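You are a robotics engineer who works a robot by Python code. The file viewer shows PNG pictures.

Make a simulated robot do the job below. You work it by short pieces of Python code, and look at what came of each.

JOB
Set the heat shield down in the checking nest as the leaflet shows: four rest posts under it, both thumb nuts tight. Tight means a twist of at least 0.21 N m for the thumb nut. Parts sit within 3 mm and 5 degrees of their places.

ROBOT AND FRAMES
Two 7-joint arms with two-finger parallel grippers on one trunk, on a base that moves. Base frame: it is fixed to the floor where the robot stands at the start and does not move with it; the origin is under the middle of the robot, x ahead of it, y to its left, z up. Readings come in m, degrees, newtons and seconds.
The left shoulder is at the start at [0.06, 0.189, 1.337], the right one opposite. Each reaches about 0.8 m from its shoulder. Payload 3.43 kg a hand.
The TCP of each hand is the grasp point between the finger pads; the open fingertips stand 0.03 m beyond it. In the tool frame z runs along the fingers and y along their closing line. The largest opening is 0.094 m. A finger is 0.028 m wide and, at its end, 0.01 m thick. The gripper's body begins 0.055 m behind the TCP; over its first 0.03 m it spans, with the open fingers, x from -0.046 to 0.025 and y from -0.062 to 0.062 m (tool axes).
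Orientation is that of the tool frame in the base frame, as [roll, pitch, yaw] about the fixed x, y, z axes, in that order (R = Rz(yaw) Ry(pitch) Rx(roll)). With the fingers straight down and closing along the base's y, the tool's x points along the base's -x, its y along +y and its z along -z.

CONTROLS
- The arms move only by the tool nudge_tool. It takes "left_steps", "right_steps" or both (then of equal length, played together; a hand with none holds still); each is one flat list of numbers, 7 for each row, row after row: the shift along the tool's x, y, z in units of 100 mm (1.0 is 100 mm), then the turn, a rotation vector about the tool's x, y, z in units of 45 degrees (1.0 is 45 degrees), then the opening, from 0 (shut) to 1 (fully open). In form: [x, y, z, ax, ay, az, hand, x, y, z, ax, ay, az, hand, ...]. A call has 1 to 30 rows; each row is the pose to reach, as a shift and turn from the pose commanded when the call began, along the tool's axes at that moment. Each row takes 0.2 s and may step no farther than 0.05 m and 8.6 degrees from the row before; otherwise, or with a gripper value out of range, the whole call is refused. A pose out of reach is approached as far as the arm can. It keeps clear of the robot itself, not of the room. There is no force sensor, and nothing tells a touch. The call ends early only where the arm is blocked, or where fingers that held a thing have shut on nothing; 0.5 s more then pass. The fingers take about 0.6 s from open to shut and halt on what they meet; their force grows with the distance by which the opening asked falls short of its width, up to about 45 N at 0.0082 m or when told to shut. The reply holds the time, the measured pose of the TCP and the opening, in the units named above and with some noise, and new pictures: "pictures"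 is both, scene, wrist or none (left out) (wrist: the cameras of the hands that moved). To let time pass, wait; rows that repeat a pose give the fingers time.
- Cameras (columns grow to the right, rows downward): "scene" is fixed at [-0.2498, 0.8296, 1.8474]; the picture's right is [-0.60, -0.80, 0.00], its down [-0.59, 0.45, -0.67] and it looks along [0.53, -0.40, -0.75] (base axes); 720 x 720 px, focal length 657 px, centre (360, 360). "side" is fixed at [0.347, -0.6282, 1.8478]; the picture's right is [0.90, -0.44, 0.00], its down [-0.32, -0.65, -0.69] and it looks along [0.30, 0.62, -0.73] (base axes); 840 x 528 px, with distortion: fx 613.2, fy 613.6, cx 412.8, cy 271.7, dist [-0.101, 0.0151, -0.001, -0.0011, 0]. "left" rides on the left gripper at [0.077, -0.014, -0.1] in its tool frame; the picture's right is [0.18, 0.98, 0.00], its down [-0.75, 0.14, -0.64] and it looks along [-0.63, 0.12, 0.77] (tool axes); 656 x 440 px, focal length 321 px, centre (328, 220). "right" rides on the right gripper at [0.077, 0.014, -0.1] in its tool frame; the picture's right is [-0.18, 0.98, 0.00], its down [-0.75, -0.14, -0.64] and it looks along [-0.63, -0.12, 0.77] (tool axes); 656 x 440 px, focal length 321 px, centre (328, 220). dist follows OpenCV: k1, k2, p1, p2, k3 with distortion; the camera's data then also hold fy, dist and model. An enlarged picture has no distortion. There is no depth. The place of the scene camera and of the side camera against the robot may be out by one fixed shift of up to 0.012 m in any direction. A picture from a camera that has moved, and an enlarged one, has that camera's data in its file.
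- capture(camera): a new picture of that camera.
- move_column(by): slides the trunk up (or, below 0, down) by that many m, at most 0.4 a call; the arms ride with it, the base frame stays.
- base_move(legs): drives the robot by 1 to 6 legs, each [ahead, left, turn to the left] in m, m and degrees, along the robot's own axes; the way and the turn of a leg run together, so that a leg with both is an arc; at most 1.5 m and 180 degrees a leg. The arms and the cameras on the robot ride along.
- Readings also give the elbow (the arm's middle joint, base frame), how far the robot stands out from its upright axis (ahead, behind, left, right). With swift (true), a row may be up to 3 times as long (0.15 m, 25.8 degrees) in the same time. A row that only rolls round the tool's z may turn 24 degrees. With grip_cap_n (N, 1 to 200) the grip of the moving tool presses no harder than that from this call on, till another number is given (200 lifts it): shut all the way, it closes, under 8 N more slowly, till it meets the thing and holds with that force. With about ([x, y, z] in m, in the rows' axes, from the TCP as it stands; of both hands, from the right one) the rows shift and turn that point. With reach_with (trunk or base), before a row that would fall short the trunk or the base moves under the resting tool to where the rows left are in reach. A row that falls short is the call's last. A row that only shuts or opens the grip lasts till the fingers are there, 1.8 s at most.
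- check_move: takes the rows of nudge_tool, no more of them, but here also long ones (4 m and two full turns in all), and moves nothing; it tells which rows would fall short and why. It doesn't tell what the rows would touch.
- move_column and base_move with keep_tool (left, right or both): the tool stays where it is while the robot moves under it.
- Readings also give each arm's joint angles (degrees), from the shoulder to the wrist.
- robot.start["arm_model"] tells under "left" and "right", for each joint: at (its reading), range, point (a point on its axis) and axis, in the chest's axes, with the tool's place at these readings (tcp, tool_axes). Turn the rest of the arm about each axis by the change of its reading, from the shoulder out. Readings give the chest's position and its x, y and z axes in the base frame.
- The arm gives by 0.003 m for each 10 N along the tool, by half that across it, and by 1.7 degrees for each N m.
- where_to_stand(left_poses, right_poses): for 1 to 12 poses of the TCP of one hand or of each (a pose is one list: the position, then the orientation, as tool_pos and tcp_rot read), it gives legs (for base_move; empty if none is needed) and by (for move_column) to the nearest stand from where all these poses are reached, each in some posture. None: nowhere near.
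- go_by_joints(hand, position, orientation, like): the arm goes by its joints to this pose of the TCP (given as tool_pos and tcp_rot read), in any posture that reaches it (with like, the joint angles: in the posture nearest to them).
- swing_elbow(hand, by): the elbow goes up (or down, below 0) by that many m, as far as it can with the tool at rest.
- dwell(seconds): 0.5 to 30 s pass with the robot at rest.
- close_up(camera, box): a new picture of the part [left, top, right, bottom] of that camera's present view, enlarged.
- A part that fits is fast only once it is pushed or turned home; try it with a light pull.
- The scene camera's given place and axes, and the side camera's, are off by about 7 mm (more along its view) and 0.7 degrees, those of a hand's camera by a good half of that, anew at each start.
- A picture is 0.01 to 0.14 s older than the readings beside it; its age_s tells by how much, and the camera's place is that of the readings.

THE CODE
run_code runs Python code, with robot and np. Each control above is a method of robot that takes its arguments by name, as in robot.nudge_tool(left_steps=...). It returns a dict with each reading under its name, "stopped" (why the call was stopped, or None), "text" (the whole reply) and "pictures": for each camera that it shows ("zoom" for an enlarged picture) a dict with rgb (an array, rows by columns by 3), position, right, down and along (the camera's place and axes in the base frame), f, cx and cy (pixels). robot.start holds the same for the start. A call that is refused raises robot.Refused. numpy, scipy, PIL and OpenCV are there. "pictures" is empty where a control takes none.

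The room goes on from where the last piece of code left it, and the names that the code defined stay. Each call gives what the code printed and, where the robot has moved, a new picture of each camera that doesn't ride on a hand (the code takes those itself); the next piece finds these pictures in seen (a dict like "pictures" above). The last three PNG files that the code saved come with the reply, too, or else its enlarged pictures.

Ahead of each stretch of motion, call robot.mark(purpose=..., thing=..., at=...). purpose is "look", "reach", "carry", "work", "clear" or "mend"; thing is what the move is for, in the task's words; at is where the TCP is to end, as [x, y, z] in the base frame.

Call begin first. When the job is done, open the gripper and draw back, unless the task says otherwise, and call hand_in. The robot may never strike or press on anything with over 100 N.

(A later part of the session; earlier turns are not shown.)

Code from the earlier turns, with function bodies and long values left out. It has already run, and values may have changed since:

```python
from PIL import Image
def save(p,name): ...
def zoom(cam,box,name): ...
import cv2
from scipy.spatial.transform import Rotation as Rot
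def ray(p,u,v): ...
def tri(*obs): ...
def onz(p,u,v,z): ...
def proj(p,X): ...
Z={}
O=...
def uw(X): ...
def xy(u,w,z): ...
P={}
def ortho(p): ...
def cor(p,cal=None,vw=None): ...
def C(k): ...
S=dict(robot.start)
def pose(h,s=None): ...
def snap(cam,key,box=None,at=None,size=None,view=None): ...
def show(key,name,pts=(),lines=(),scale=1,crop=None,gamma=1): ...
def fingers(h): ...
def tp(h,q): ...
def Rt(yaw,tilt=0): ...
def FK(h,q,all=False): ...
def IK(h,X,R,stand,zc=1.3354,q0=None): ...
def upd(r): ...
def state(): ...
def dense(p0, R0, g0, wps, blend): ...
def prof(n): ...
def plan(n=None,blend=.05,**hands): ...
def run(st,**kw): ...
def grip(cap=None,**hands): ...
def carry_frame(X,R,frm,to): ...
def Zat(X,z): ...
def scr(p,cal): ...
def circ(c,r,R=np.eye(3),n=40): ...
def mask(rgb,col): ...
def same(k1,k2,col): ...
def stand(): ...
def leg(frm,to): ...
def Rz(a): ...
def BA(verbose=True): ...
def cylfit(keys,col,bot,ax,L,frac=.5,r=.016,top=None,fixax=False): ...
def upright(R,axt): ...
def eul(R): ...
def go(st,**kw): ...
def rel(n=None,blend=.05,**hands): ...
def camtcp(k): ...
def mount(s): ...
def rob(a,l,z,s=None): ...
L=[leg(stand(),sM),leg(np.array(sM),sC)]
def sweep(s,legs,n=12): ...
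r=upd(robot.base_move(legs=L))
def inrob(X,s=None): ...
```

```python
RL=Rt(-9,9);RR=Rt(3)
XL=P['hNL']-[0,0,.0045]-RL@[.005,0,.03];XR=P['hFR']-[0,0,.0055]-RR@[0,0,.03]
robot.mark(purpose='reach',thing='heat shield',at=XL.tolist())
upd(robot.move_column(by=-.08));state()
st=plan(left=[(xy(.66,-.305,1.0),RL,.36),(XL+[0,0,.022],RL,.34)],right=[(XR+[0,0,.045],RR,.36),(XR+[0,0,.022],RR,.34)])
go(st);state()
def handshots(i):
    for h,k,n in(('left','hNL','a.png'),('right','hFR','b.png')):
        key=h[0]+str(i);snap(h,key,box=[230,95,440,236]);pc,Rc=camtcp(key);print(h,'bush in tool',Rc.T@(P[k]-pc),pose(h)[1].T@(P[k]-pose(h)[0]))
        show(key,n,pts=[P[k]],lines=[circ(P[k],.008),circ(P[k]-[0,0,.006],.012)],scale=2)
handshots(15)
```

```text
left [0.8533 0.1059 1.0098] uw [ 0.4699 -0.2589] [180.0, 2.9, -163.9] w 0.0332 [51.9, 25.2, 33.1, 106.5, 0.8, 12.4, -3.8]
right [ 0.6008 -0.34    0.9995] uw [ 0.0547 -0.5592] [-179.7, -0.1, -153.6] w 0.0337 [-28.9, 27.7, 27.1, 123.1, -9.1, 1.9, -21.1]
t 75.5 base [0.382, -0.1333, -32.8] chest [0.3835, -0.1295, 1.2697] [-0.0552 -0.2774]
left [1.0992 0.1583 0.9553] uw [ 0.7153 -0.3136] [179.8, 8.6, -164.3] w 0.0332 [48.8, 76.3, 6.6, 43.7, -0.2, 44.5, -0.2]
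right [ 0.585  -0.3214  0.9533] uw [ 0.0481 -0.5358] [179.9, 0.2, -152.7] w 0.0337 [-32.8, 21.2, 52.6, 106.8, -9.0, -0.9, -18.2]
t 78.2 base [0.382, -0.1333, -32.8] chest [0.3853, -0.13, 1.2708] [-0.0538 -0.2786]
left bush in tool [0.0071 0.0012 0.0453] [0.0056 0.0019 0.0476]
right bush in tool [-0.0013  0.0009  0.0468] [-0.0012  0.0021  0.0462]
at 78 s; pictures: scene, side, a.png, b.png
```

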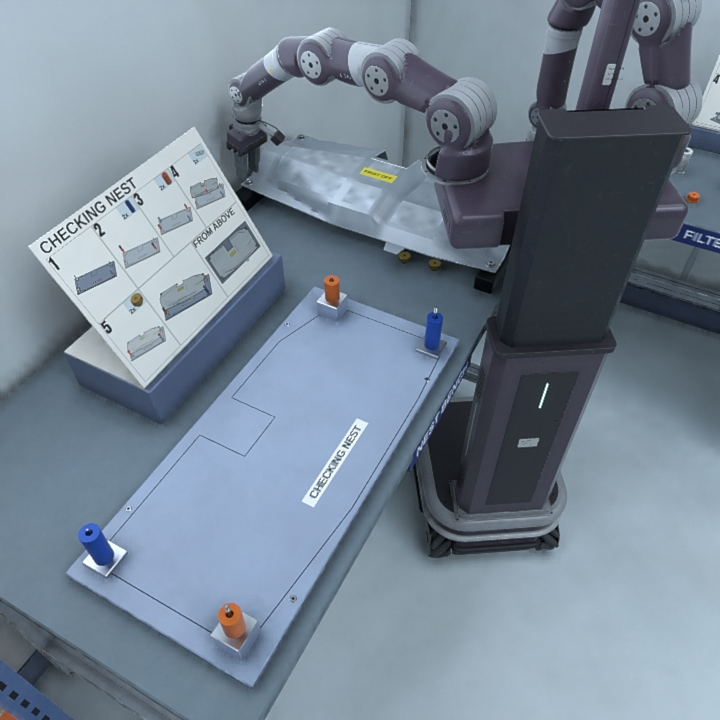

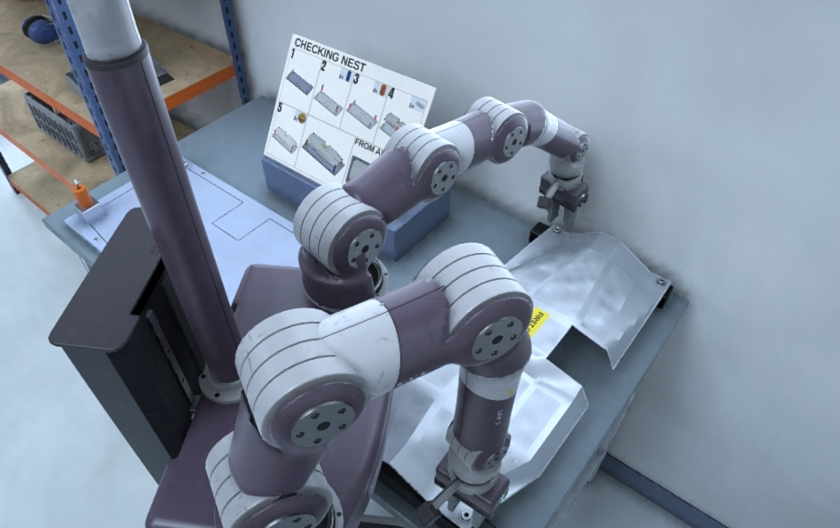

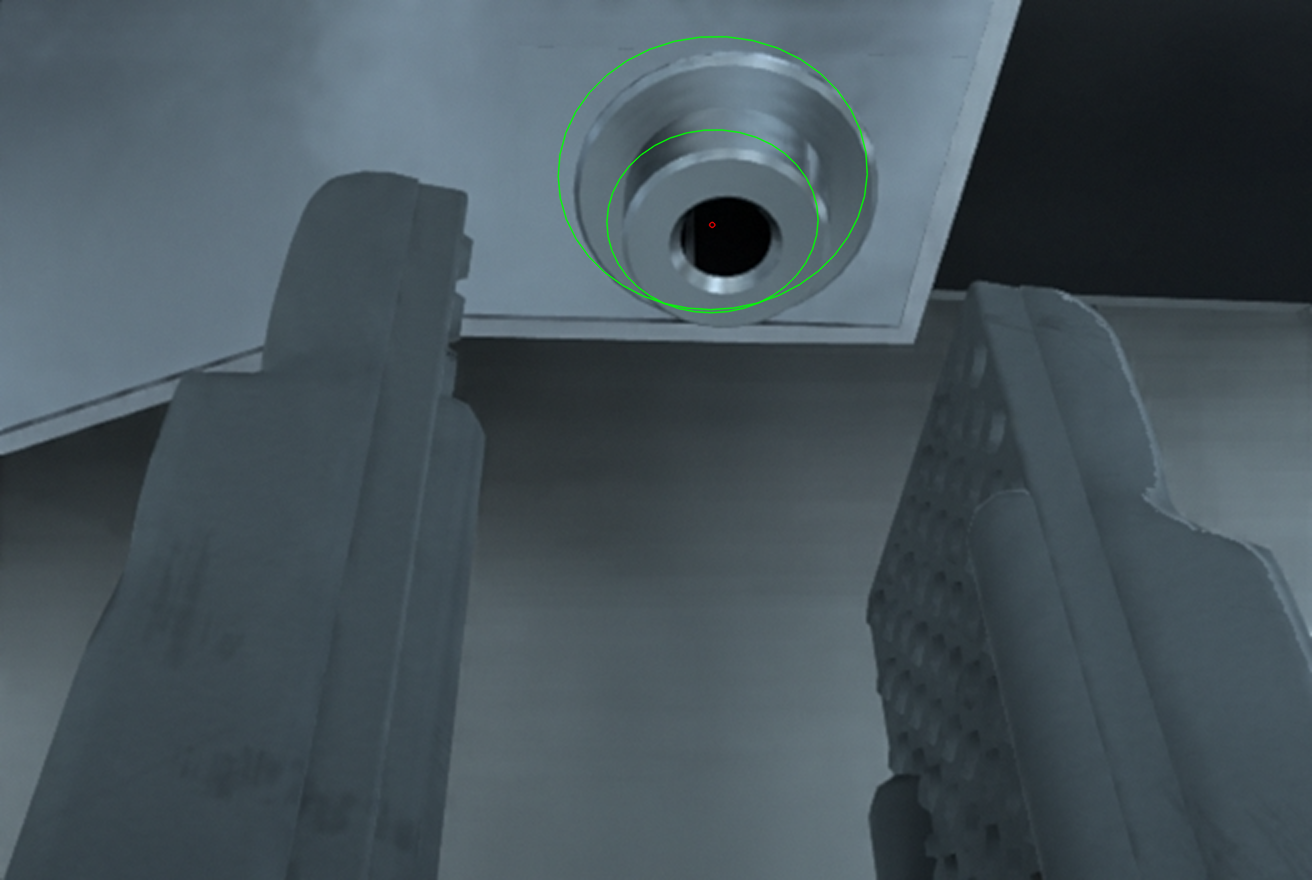

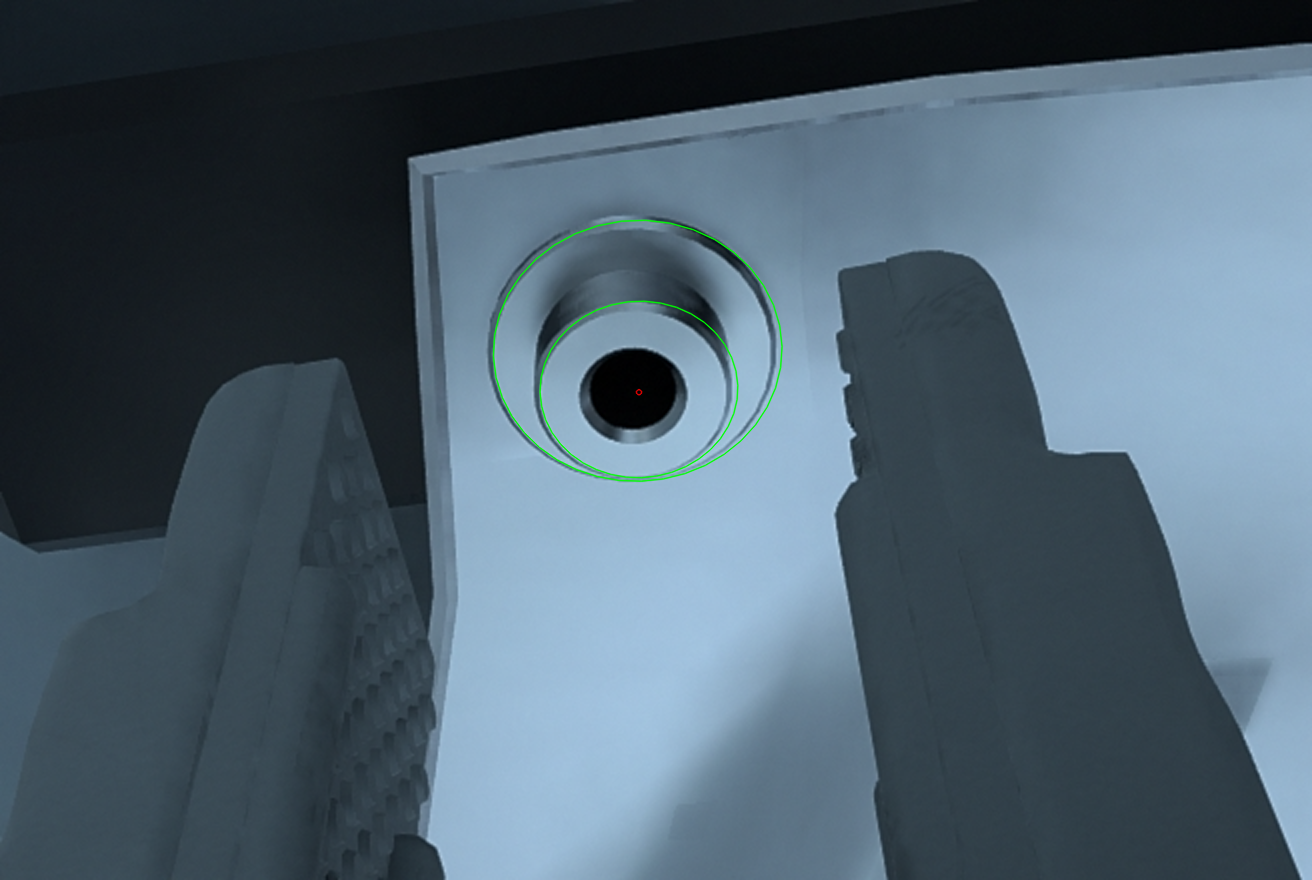

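```python
O['hNL'].append(('l15',363.2,121.2,1.5));O['hFR'].append(('r15',316.8,196.5,1.5));O['shNL'].append(('l15',457,172,2))
O['shFR']=[('r15',204.3,79,2),('r13',337.7,43.5,1.5),('r1',395,10.7,2)]
BA(['hFR','hNL','shNL','shFR'])
for h,k in(('left','hNL'),('right','hFR')):
    pc,Rc=camtcp(h[0]+'15');print(h,Rc.T@(P[k]-pc),pc,pose(h)[0])
def fingers2(k):
    h=Z[k]['cam'];d=camtcp(k)[0]-pose(h)[0];return [[q+d for q in L] for L in fingers(h)]
snap('side','t1',at=P['hNL']+[0,0,.02],size=140);show('t1','a.png',pts=[P['hNL']],lines=fingers2('l15'),scale=3,crop=[280,140,560,400])
snap('scene','t2',at=P['hNL']+[0,0,.02],size=120);show('t2','b.png',pts=[P['hNL']],lines=fingers2('l15'),scale=4,crop=[260,260,460,460])
snap('side','t3',at=P['hFR']+[0,0,.02],size=140);show('t3','c.png',pts=[P['hFR']],lines=fingers2('r15'),scale=1.5)
```

```text
cost 87.1 n 239
  resid r0 hNR [0.4 3. ]
  resid sc_S bB [-1.4  1.9]
  resid r1 notchR [-6.9  4.6]
hFR [ 0.5855 -0.3187  0.9071] uw [ 0.0497 -0.5335]
hNL [1.1004 0.1612 0.9076] uw [ 0.7176 -0.3115]
shNL [1.106  0.182  0.9004] uw [ 0.7313 -0.295 ]
shFR [ 0.574  -0.3404  0.901 ] uw [ 0.0302 -0.5485]
left [0.0062 0.0025 0.0446] [1.1005 0.1585 0.9526] [1.0992 0.1583 0.9553]
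right [-0.0015  0.0007  0.0468] [ 0.5843 -0.3201  0.9539] [ 0.585  -0.3214  0.9533]
at 78 s; pictures: a.png, b.png, c.png
```

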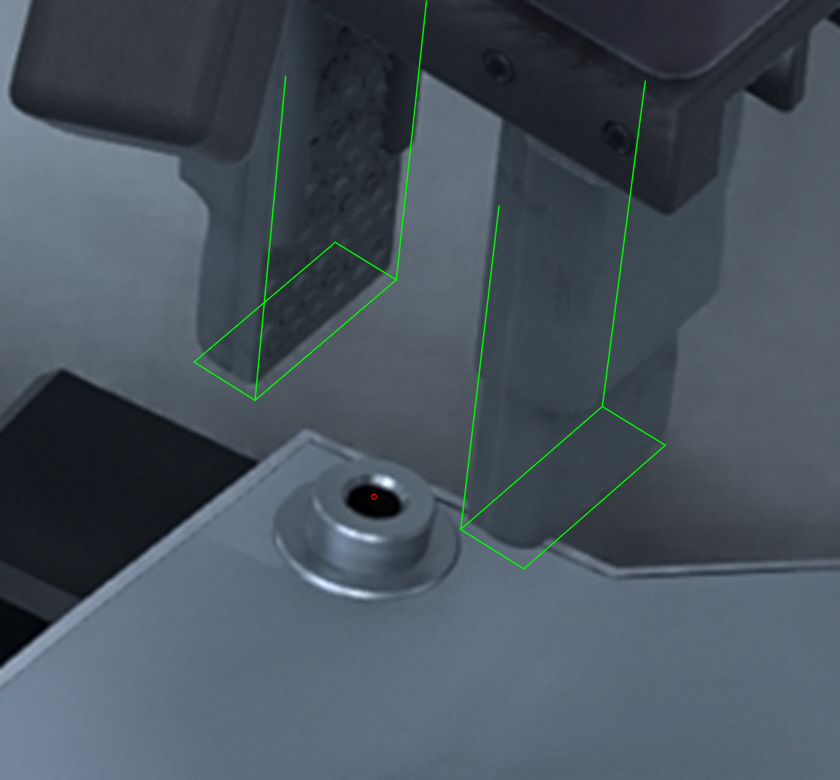

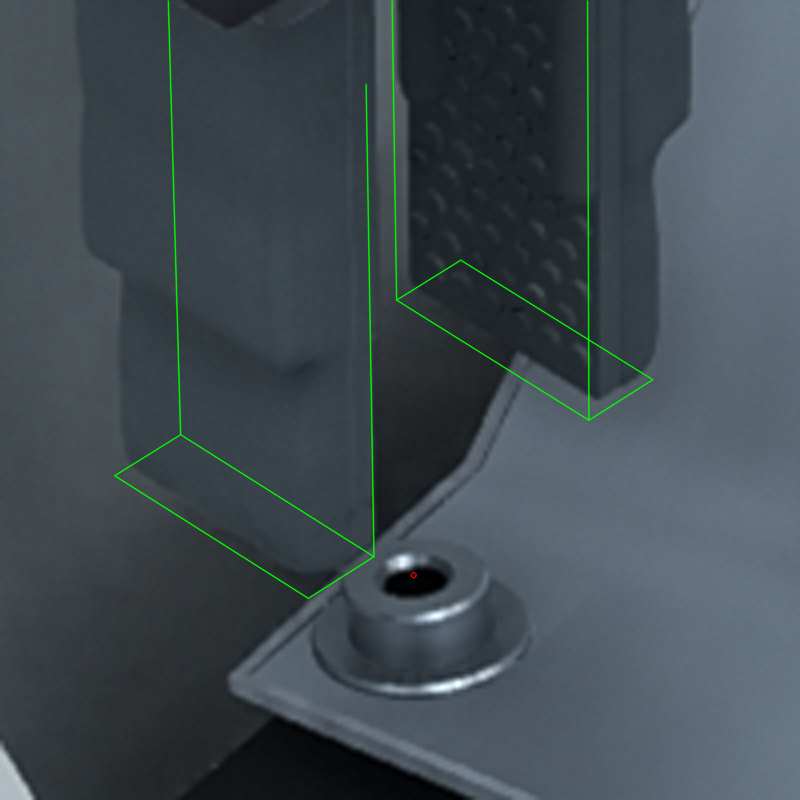

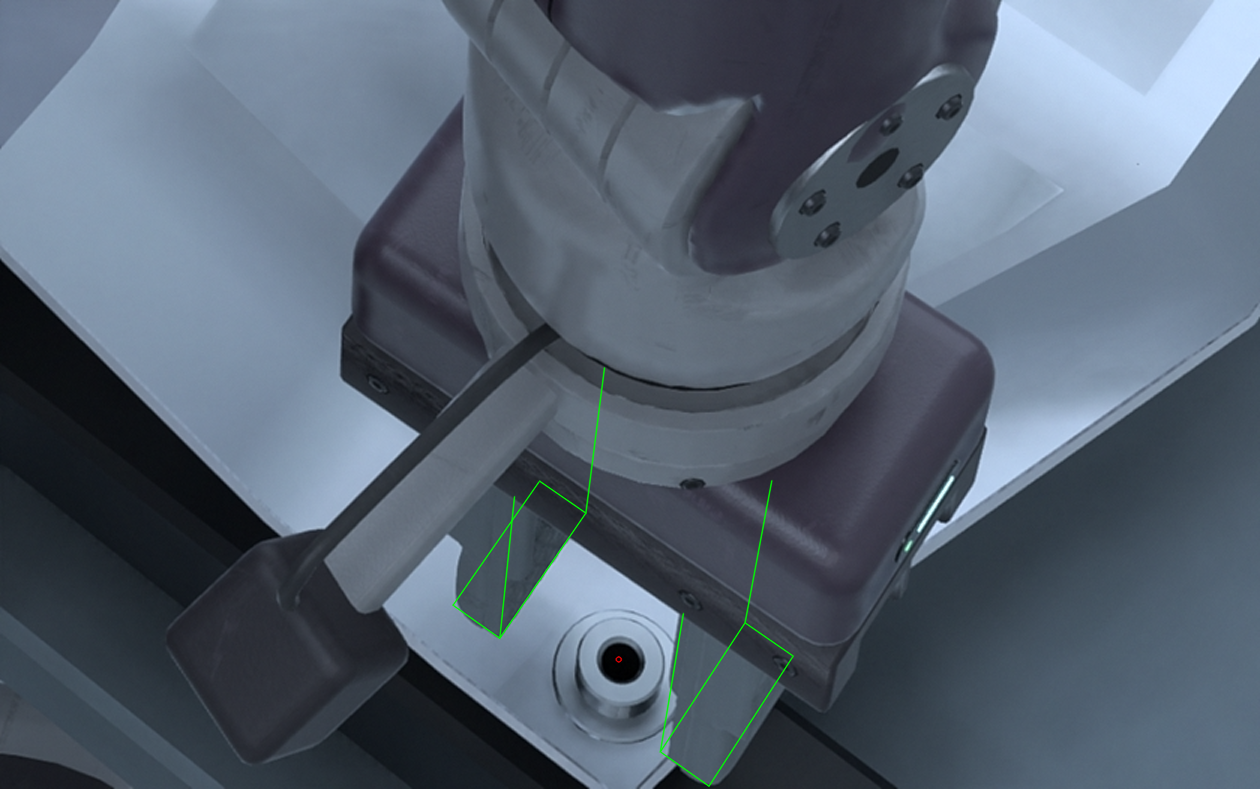

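```python
dl=pose('left')[1]@[.0012,.0025,.0225];dr=pose('right')[1]@[-.0015,.0007,.0225]
rel(n=4,blend=.004,left=[(dl*[1,1,.45],.25),(dl,.24)],right=[(dr*[1,1,.45],.25),(dr,.24)]);state()
snap('left','l16a',box=[230,95,440,236]);snap('right','r16a',box=[230,95,440,236])
grip(cap=200,left=0,right=0);state()
handshots(16)
snap('side','t1',at=P['hNL']+[0,0,.02],size=140);show('t1','c.png',pts=[P['hNL']],scale=3,crop=[280,140,560,400])
```

```text
left [1.1005 0.1611 0.9344] uw [ 0.7177 -0.3116] [-179.9, 8.7, -164.4] w 0.0221 [49.1, 81.4, 5.1, 39.6, 0.2, 45.0, -0.8]
right [ 0.5853 -0.3192  0.9301] uw [ 0.0493 -0.5339] [179.9, 0.0, -152.8] w 0.0225 [-33.2, 22.5, 58.6, 100.0, -7.1, -1.0, -19.7]
t 79.8 base [0.382, -0.1333, -32.8] chest [0.3848, -0.13, 1.2709] [-0.0542 -0.2784]
left [1.1007 0.1614 0.9344] uw [ 0.718  -0.3114] [-179.9, 8.7, -164.5] w 0.0156 [49.1, 81.6, 5.0, 39.3, 0.2, 45.3, -0.9]
right [ 0.5858 -0.3187  0.9302] uw [ 0.05   -0.5336] [179.8, -0.1, -152.8] w 0.0154 [-33.3, 22.5, 58.5, 99.9, -7.0, -0.9, -19.7]
t 80.3 base [0.382, -0.1333, -32.8] chest [0.3848, -0.1301, 1.2709] [-0.0543 -0.2785]
left bush in tool [ 0.0047 -0.0007  0.0248] [ 0.0044 -0.0001  0.0265]
right bush in tool [-0.0012 -0.0004  0.0244] [0.0003 0.     0.0231]
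at 80 s; pictures: scene, side, a.png, b.png, c.png
```

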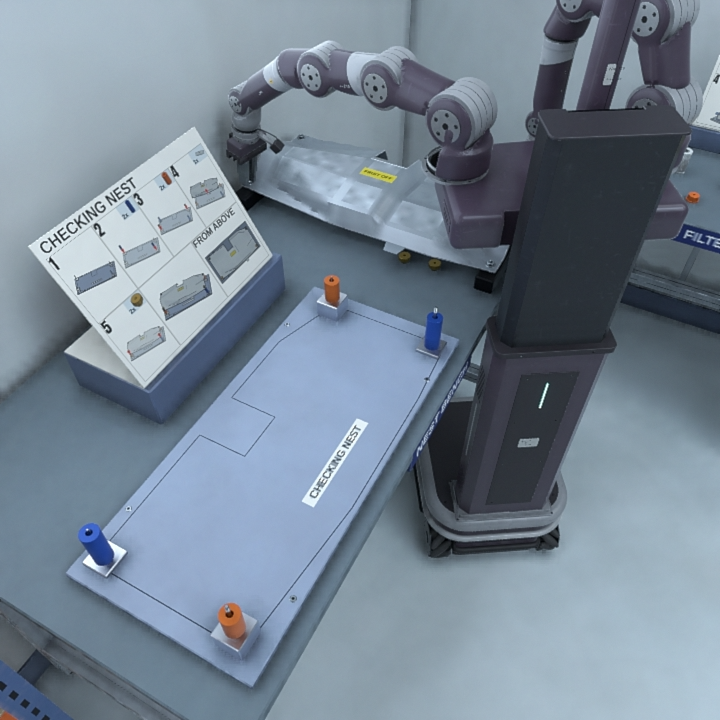

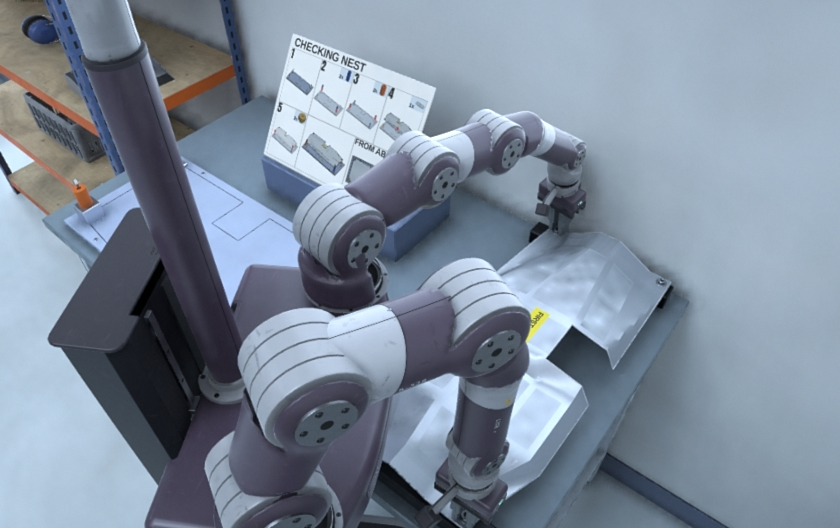

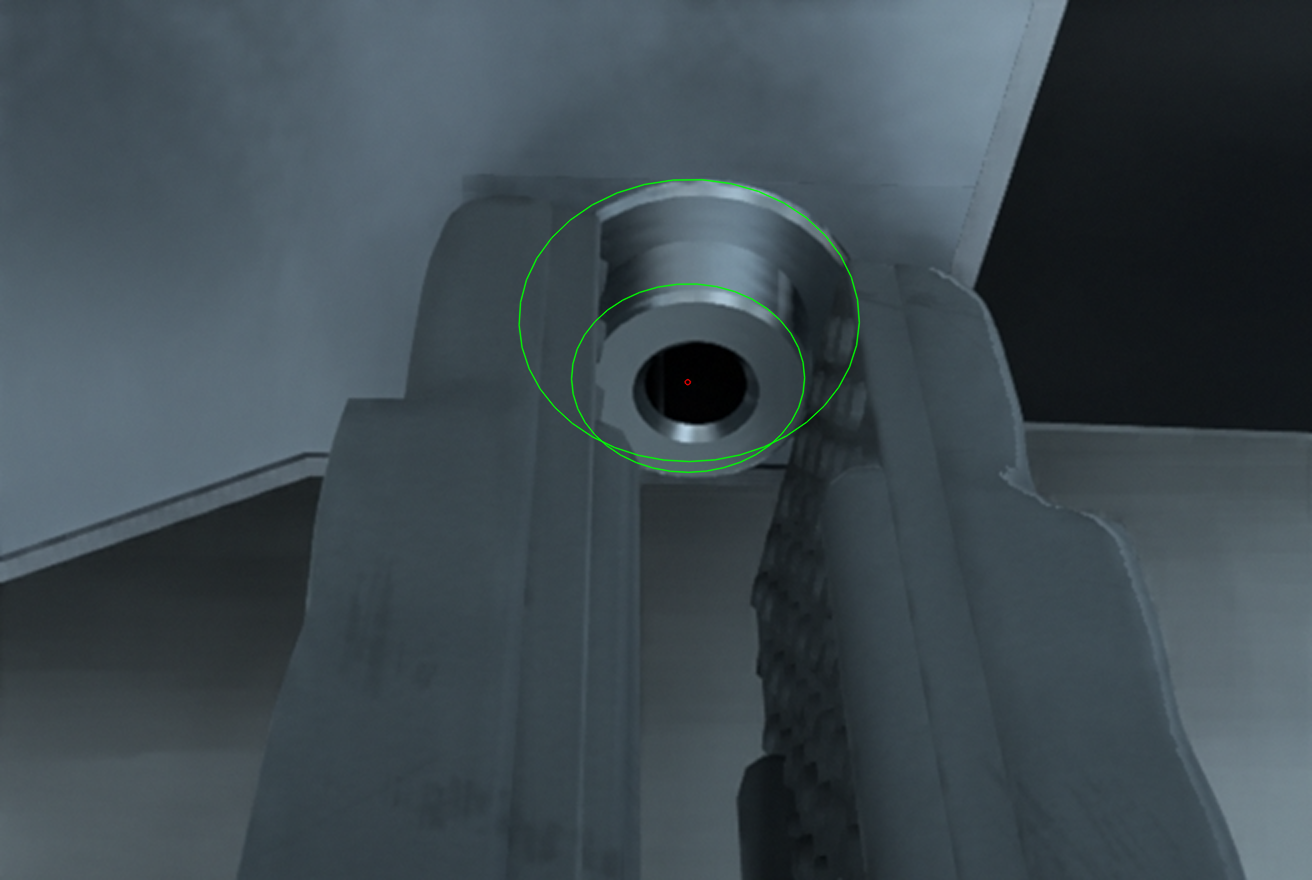

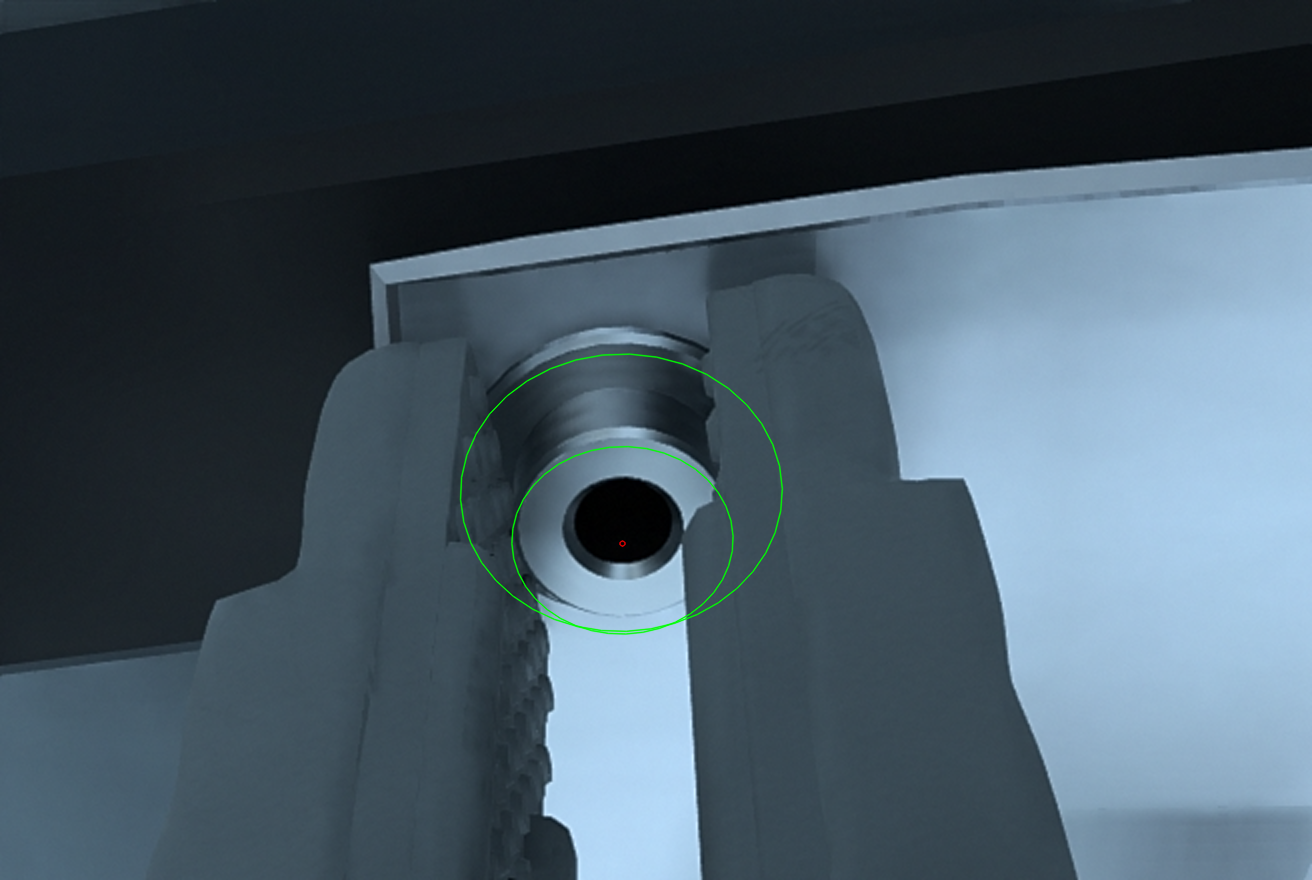

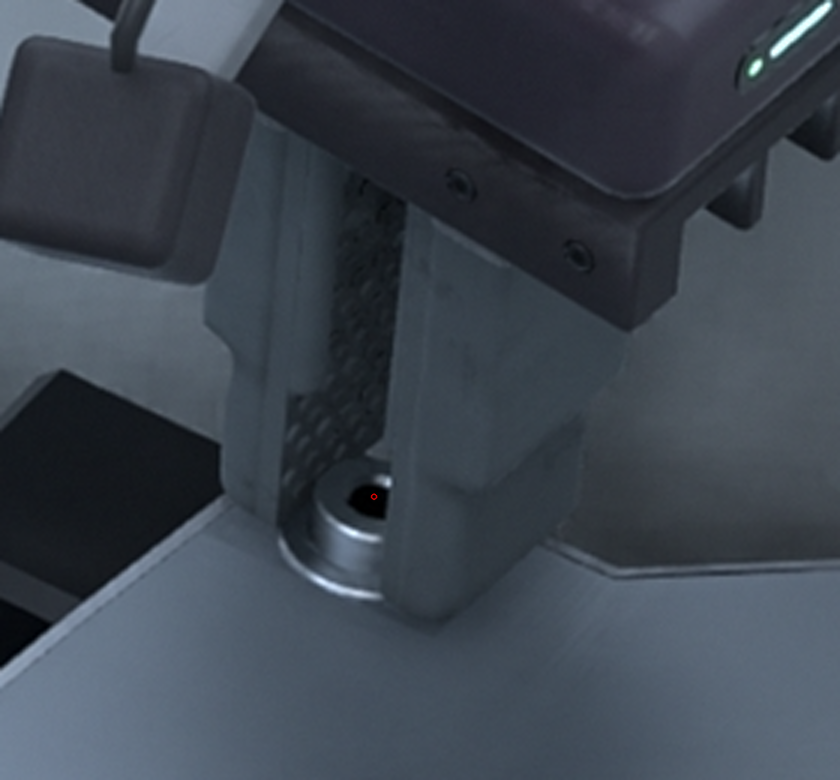

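```python
O['hNL'].append(('l16',348,194.5,1.5));O['hFR'].append(('r16',311.5,264,1.5));O['shFR'].append(('r16',185,132.3,2))
G0={h:pose(h) for h in('left','right')}
robot.mark(purpose='carry',thing='heat shield',at=Zat(P['pNL_tip'],.99).tolist())
upd(robot.move_column(by=.02));state()
def slipview(name='a.png'):
    ims=[]
    for h in('left','right'):
        snap(h,h[0]+'s',box=[230,95,440,236]);a=Z[h[0]+'16']['rgb'];b=Z[h[0]+'s']['rgb'];c=(348,194) if h=='left' else (311,262)
        cs=[]
        for im in(a,b):
            g=im[c[1]-60:c[1]+45,c[0]-32:c[0]+32].mean(2);m=(g<18).astype(np.uint8);n,lab,stt,cen=cv2.connectedComponentsWithStats(m)
            cs.append(cen[1+stt[1:,4].argmax()] if n>1 else np.full(2,np.nan))
        print(h,'hole shift px',cs[1]-cs[0]);ims.append(np.hstack([a,b]))
    Image.fromarray(np.vstack(ims)).save(name)
slipview()
snap('scene','t1',at=P['hNR'],size=120);show('t1','b.png',pts=[P['hNR'],P['hNR']+[0,0,.02]])
snap('side','t2',at=P['hFL'],size=140);show('t2','c.png',pts=[P['hFL'],P['hFL']+[0,0,.02]])
```

```text
left [1.1012 0.1621 0.9528] uw [ 0.7187 -0.311 ] [180.0, 8.6, -164.4] w 0.0156 [49.1, 81.6, 4.1, 40.7, 0.2, 44.9, -0.8]
right [ 0.5861 -0.3188  0.9489] uw [ 0.0502 -0.5338] [179.9, -0.1, -152.6] w 0.0154 [-33.2, 22.3, 58.8, 99.8, -7.2, -0.8, -19.7]
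t 81.3 base [0.382, -0.1333, -32.8] chest [0.3862, -0.1299, 1.2887] [-0.0529 -0.2789]
left hole shift px [ 1.1916 -0.8375]
right hole shift px [ 0.1545 -0.1528]
at 81 s; pictures: scene, side, a.png, b.png, c.png
```

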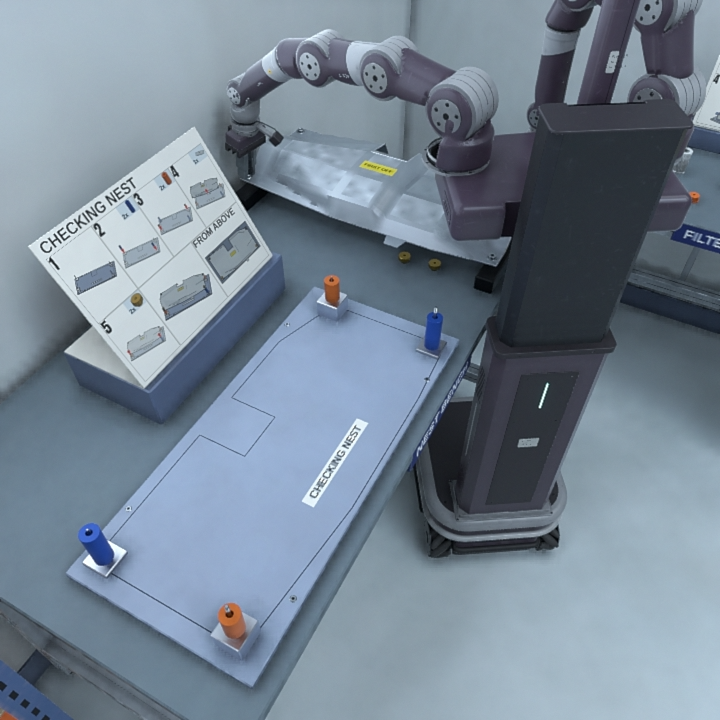

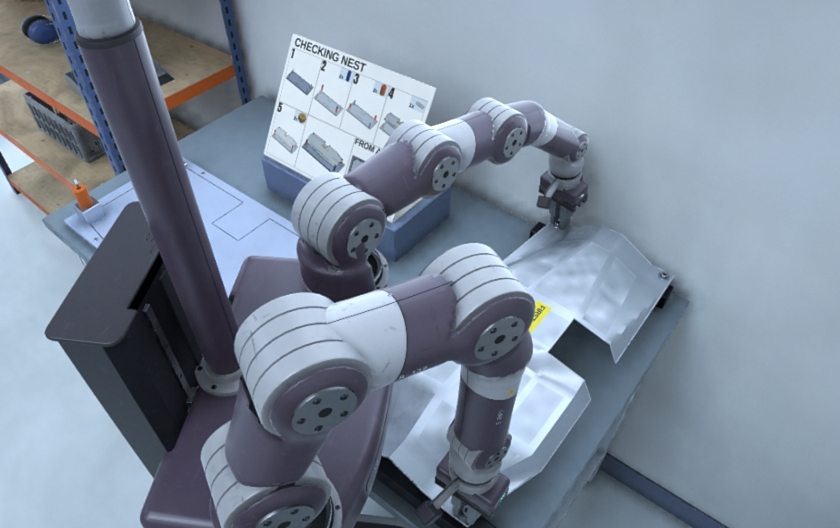

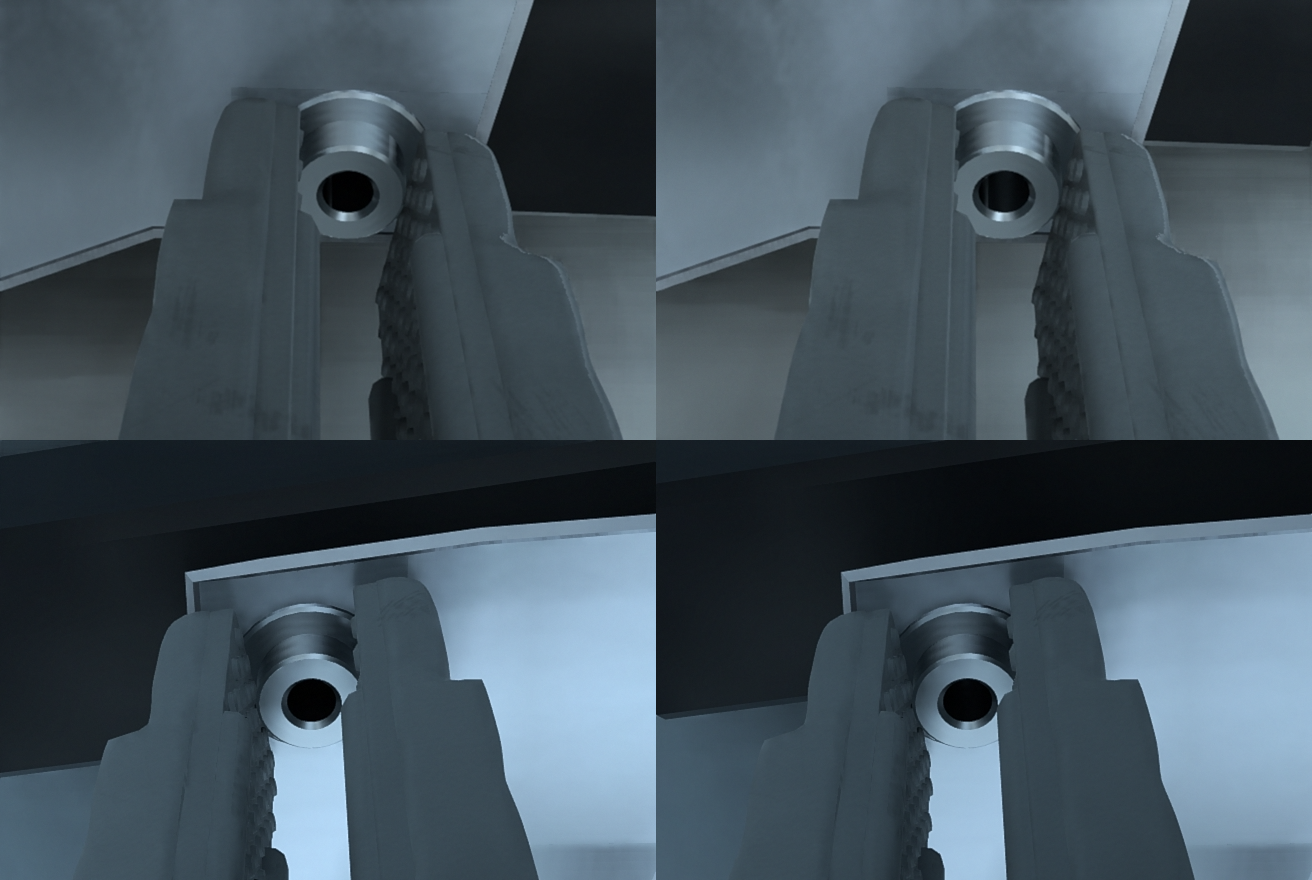

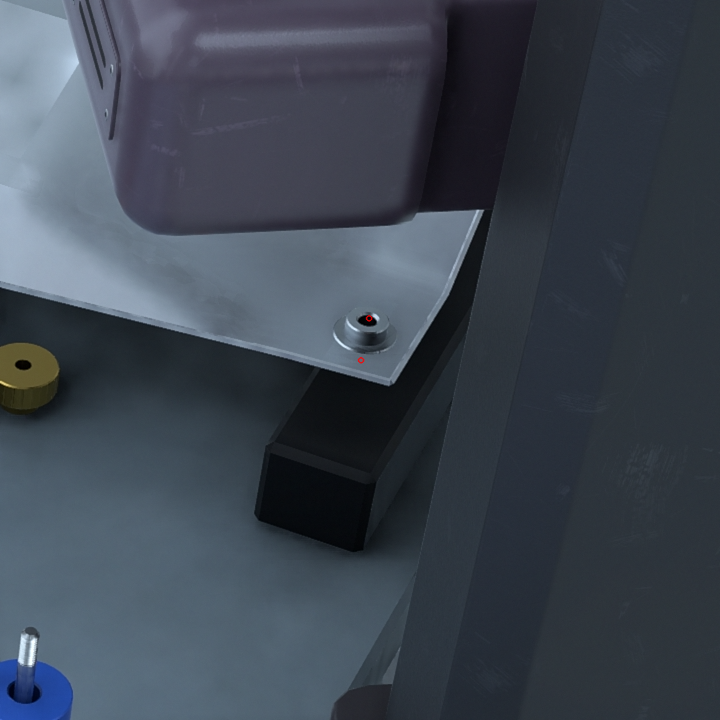

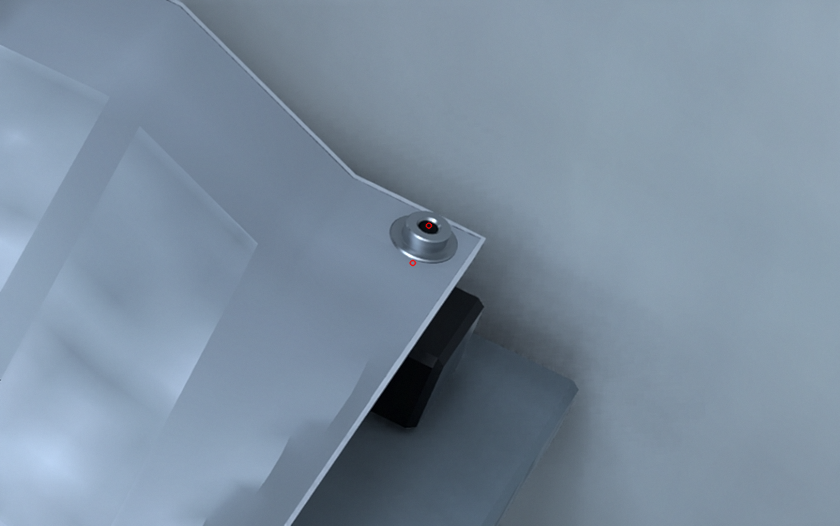

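```python
def azx(*obs):
    A=[];b=[]
    for k,u,v in obs:
        o,d=ray(C(k),u,v);n=np.array([-d[1],d[0]]);n/=np.linalg.norm(n);A.append(n);b.append(n@o[:2])
    return uw(np.r_[np.linalg.lstsq(np.array(A),b,rcond=None)[0],0])
print('shelf upright',azx(('l12',343,250),('r7',548,150),('si0',100,120)))
sC=stand()
outl=[(.03,-.278),(.255,-.235),(.287,-.235),(.45,-.265),(.6,-.28),(.76,-.25),(.76,-.37),(.732,-.44),(.732,-.586),(.6,-.59),(.45,-.59),(.25,-.59),(.03,-.549)]
OUT=np.array([inrob(xy(u,w,0))[:2] for u,w in outl]);COL=np.array([(a,b) for a in(-.085,-.21) for b in(-.123,.123)])
def place(pts,s):
    a=np.radians(s[2]);return pts@np.array([[np.cos(a),np.sin(a)],[-np.sin(a),np.cos(a)]])+s[:2]
def boxd(q,lo,hi): return np.linalg.norm(np.maximum(0,np.maximum(np.array(lo)-q,q-np.array(hi))),axis=1).min()
# rigid map from pick-up to nest
ks=['NR','FR','NL','FL'];H=np.array([P['h'+k] for k in ks]);PN=np.array([Zat(P['p%s_tip'%k],.9617) for k in ks])
def kabsch(A,B):
    r=Rot.align_vectors(B-B.mean(0),A-A.mean(0))[0].as_matrix();return r,B.mean(0)-r@A.mean(0)
H[:,2]=.9071;Rn,tn=kabsch(H,PN);print(eul(Rn),((H@Rn.T+tn-PN)*1e3).round(2))
def segd(a,b,c,d):
    t=np.linspace(0,1,60)[:,None];return np.linalg.norm((a+(b-a)*t)[:,None]-(c+(d-c)*t[::3])[None],axis=2).min()
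for sD in[(-.2,.1,25),(-.25,.1,25),(-.25,.15,20),(-.25,.2,20),(-.25,.05,30),(-.2,.0,35),(-.22,.25,15),(-.27,.1,35),(-.25,.15,35)]:
    arms=[];qs=[]
    for h in('left','right'):
        q,e=IK(h,Rn@G0[h][0]+tn+[0,0,.04],Rn@G0[h][1],sD,1.40);pts=FK(h,q,True)[2]@Rz(sD[2]+24.6).T+xy(sD[0],sD[1],1.40);arms.append(pts);qs.append((q.astype(int).tolist(),e))
    out={}
    for cam,k in(('sc0','NR'),('sc0','FL'),('sc0','FR'),('si0','NR'),('si0','FL'),('si0','NL')):
        a=Zat(P['p%s_tip'%k],1.0);b=Z[cam]['position'];d=min(segd(a+(b-a)*.2,b,p[i],p[i+1]) for p in arms for i in range(5))
        ch=inrob(a+(b-a)*(.27/.85),np.array(sD));out[cam[:2]+k]=(round(d,2) if not(ch[0]<.17 and abs(ch[1])<.27) else 0)
    print(sD,qs,{k:float(v) for k,v in out.items()})
```

```text
shelf upright [0.2752 0.851  0.    ]
[0.0, 0.0, 90.0358963131383] [[ 0.02 -0.1   0.  ]
 [ 0.13 -0.18  0.  ]
 [-0.34  0.05  0.  ]
 [ 0.19  0.22  0.  ]]
(-0.2, 0.1, 25) [([21, 59, 25, 73, -17, 17, 51], 0.0), ([22, 54, 26, 90, -1, 11, -89], 0.0)] {'scNR': 0.02, 'scFL': 0.14, 'scFR': 0.04, 'siNR': 0.18, 'siFL': 0.02, 'siNL': 0.05}
(-0.25, 0.1, 25) [([17, 67, 16, 68, -14, 24, 52], 0.0), ([23, 60, 19, 81, 0, 20, -90], 0.0)] {'scNR': 0.01, 'scFL': 0.14, 'scFR': 0.06, 'siNR': 0.2, 'siFL': 0.04, 'siNL': 0.02}
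(-0.25, 0.15, 20) [([18, 70, 0, 92, 153, -13, -111], 0.0), ([23, 62, 18, 78, 0, 22, -95], 0.0)] {'scNR': 0.01, 'scFL': 0.13, 'scFR': 0.04, 'siNR': 0.24, 'siFL': 0.06, 'siNL': 0.01}
(-0.25, 0.2, 20) [([12, 70, -4, 102, 133, -9, -85], 0.0), ([29, 63, 17, 77, 0, 23, -101], 0.0)] {'scNR': 0.03, 'scFL': 0.13, 'scFR': 0.05, 'siNR': 0.28, 'siFL': 0.07, 'siNL': 0.03}
(-0.25, 0.05, 30) [([15, 79, 5, 55, -9, 34, 43], 0.0), ([22, 59, 21, 83, 0, 18, -84], 0.0)] {'scNR': 0.03, 'scFL': 0.14, 'scFR': 0.09, 'siNR': 0.17, 'siFL': 0.02, 'siNL': 0.04}
(-0.2, 0.0, 35) [([16, 85, 1, 48, -7, 39, 35], 0.0), ([20, 52, 27, 92, -1, 9, -77], 0.0)] {'scNR': 0.02, 'scFL': 0.14, 'scFR': 0.09, 'siNR': 0.12, 'siFL': 0.02, 'siNL': 0.1}
(-0.22, 0.25, 15) [([14, 58, 14, 108, 52, -9, 0], 0.0), ([30, 62, 18, 79, -1, 22, -107], 0.0)] {'scNR': 0.03, 'scFL': 0.12, 'scFR': 0.04, 'siNR': 0.3, 'siFL': 0.08, 'siNL': 0.0}
(-0.27, 0.1, 35) [([3, 78, 6, 56, -10, 34, 51], 0.0), ([36, 60, 20, 82, -1, 19, -93], 0.0)] {'scNR': 0.04, 'scFL': 0.14, 'scFR': 0.1, 'siNR': 0.22, 'siFL': 0.05, 'siNL': 0.0}
(-0.25, 0.15, 35) [([0, 67, 16, 67, -15, 24, 59], 0.0), ([43, 58, 22, 85, -1, 16, -100], 0.0)] {'scNR': 0.03, 'scFL': 0.13, 'scFR': 0.07, 'siNR': 0.25, 'siFL': 0.07, 'siNL': 0.01}
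at 81 s; pictures: none, as the robot has not moved
```

```python
from scipy.optimize import minimize
sD=np.array([-.21,.03,24.])
def legs_for(x):
    W_=[sC]+[np.array([a,b,c*100]) for a,b,c in np.reshape(x,(-1,3))]+[sD];return [leg(a,b) for a,b in zip(W_[:-1],W_[1:])]
DO=np.vstack([OUT+(np.roll(OUT,-1,0)-OUT)*t for t in(0,.33,.66)])
def ev(x):
    L=legs_for(x);ss=sweep(sC,L,15)
    lf=min(boxd(place(DO,s),(.49,-.045),(.7,.39)) for s in ss);sh=min(boxd(place(DO,s),(.245,.82),(.8,2)) for s in ss)
    col=max(place(COL,s)[:,0].max() for s in ss);wall=max(place(DO,s)[:,0].max() for s in ss)
    return L,lf,sh,col,wall
def cost(x):
    L,lf,sh,col,wall=ev(x);return sum(np.hypot(np.hypot(a,l),np.radians(t)*.3) for a,l,t in L)+300*(max(0,.075-lf)**2+max(0,.07-sh)**2+max(0,col+.015)**2+max(0,wall-.755)**2)
for x0 in([-.42,-.25,-.1],[-.38,-.25,-.45,-.4,-.1,0]):
    o=minimize(cost,x0,method='Nelder-Mead',options=dict(maxfev=1500));print(o.x,o.fun,ev(o.x))
    if len(x0)==3: L2=legs_for(o.x)
    else: L3=legs_for(o.x)
print(place(COL,sC)[:,0].max())
for s in sweep(sC,L2,6): print(s.round(3),place(OUT[[5,8,12,0]],s).round(2).tolist(),place(COL,s)[:,0].max().round(3))
```

```text
[-0.1738 -0.1389 -0.1786] 2.265633745169226 ([[-0.18145534942903124, 0.04214202575016469, 39.54199853167129], [-0.027697159103369673, 0.1744516339972665, 41.85800146832871]], np.float64(0.0), np.float64(0.064440718146529), np.float64(-0.0111573090287016), np.float64(0.7588445977704494))
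[-0.4291 -0.2495 -0.4726 -0.4198 -0.1424 -0.0052] 0.9602381886769372 ([[-0.25131477598042656, -0.2751502399425849, 10.142957026191013], [-0.035844662343906715, 0.10452360264477319, 46.73870276168016], [0.24230717304921714, 0.12710925605496942, 24.518340212128827]], np.float64(0.07144587367983535), np.float64(0.06443846622664517), np.float64(-0.026471787585805172), np.float64(0.7364978825975674))
-0.00033590784603548113
[ -0.07   -0.252 -50.81 ] [[0.74, -0.13], [0.75, -0.46], [0.05, -0.51], [0.02, -0.24]] -0.029
[ -0.085  -0.225 -44.219] [[0.7, -0.01], [0.75, -0.34], [0.06, -0.47], [-0.0, -0.2]] -0.061
[ -0.104  -0.199 -37.629] [[0.66, 0.11], [0.74, -0.22], [0.07, -0.42], [-0.02, -0.17]] -0.096
[ -0.125  -0.177 -31.039] [[0.59, 0.21], [0.72, -0.1], [0.07, -0.38], [-0.05, -0.14]] -0.134
[ -0.148  -0.156 -24.448] [[0.52, 0.31], [0.68, 0.02], [0.07, -0.33], [-0.08, -0.11]] -0.175
[ -0.174  -0.139 -17.858] [[0.44, 0.41], [0.63, 0.13], [0.07, -0.29], [-0.11, -0.08]] -0.217
[ -0.171  -0.11  -10.882] [[0.37, 0.5], [0.59, 0.25], [0.08, -0.23], [-0.11, -0.04]] -0.231
[-0.172 -0.08  -3.905] [[0.29, 0.6], [0.54, 0.37], [0.1, -0.17], [-0.12, -0.01]] -0.248
[-0.176 -0.051  3.071] [[0.2, 0.68], [0.48, 0.49], [0.1, -0.11], [-0.13, 0.03]] -0.255
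[-0.184 -0.023 10.047] [[0.1, 0.74], [0.4, 0.59], [0.1, -0.04], [-0.15, 0.06]] -0.247
[-0.196  0.005 17.024] [[-0.0, 0.8], [0.31, 0.68], [0.09, 0.02], [-0.17, 0.09]] -0.241
[-0.21  0.03 24.  ] [[-0.12, 0.84], [0.21, 0.77], [0.07, 0.08], [-0.2, 0.12]] -0.238
at 81 s; pictures: none, as the robot has not moved
```

```python
upd(robot.move_column(by=.108));state();slipview()
sD=np.array([-.21,.03,22.]);x=[-.43,-.25,-.47,-.42,-.14,-.01];L3,*cl=ev(x);print(L3,cl)
for s in sweep(sC,L3,4): print(s.round(3),place(OUT[[5,8,12,0]],s).round(2).tolist(),place(COL,s)[:,0].max().round(3))
```

```text
left [1.1024 0.162  1.0604] uw [ 0.7198 -0.3116] [180.0, 8.6, -164.5] w 0.0156 [49.1, 80.7, 3.8, 41.8, 0.2, 44.9, -0.9]
right [ 0.5868 -0.3177  1.0578] uw [ 0.0513 -0.5331] [179.9, -0.1, -152.6] w 0.0154 [-33.3, 21.9, 57.4, 101.5, -4.4, -0.8, -22.3]
t 83.3 base [0.382, -0.1333, -32.8] chest [0.3871, -0.1302, 1.3914] [-0.0522 -0.2795]
left hole shift px [-24.1269  -2.1708]
right hole shift px [23.2276 -9.5972]
[[-0.25212691957383054, -0.27566559313651773, 10.399999999999999], [-0.03658012706959609, 0.10741917909625544, 46.0], [0.23906549139485228, 0.12975332032891937, 23.0]] [np.float64(0.0692368486783618), np.float64(0.07014241552260261), np.float64(-0.026572116608946095), np.float64(0.7364629192873297)]
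[ -0.151  -0.266 -54.8  ] [[0.67, -0.2], [0.65, -0.54], [-0.05, -0.53], [-0.06, -0.26]] -0.099
[ -0.243  -0.257 -52.2  ] [[0.57, -0.15], [0.57, -0.49], [-0.13, -0.52], [-0.16, -0.25]] -0.198
[ -0.337  -0.251 -49.6  ] [[0.47, -0.11], [0.49, -0.45], [-0.21, -0.51], [-0.25, -0.24]] -0.298
[ -0.43  -0.25 -47.  ] [[0.37, -0.07], [0.4, -0.41], [-0.29, -0.5], [-0.34, -0.23]] -0.398
[ -0.419  -0.224 -35.5  ] [[0.33, 0.11], [0.43, -0.21], [-0.24, -0.44], [-0.34, -0.19]] -0.417
[ -0.414  -0.196 -24.   ] [[0.25, 0.28], [0.41, -0.02], [-0.19, -0.37], [-0.34, -0.15]] -0.441
[ -0.414  -0.168 -12.5  ] [[0.14, 0.43], [0.36, 0.17], [-0.16, -0.3], [-0.35, -0.1]] -0.47
[-0.42 -0.14 -1.  ] [[0.01, 0.56], [0.27, 0.35], [-0.15, -0.22], [-0.37, -0.07]] -0.503
[-0.361 -0.105  4.75 ] [[-0.01, 0.63], [0.28, 0.45], [-0.08, -0.15], [-0.32, -0.03]] -0.436
[-0.306 -0.065 10.5  ] [[-0.03, 0.7], [0.27, 0.55], [-0.02, -0.08], [-0.28, 0.02]] -0.368
[-0.256 -0.02  16.25 ] [[-0.05, 0.77], [0.26, 0.65], [0.03, -0.01], [-0.23, 0.07]] -0.303
[-0.21  0.03 22.  ] [[-0.09, 0.84], [0.24, 0.75], [0.07, 0.07], [-0.2, 0.12]] -0.243
at 83 s; pictures: scene, side, a.png
```

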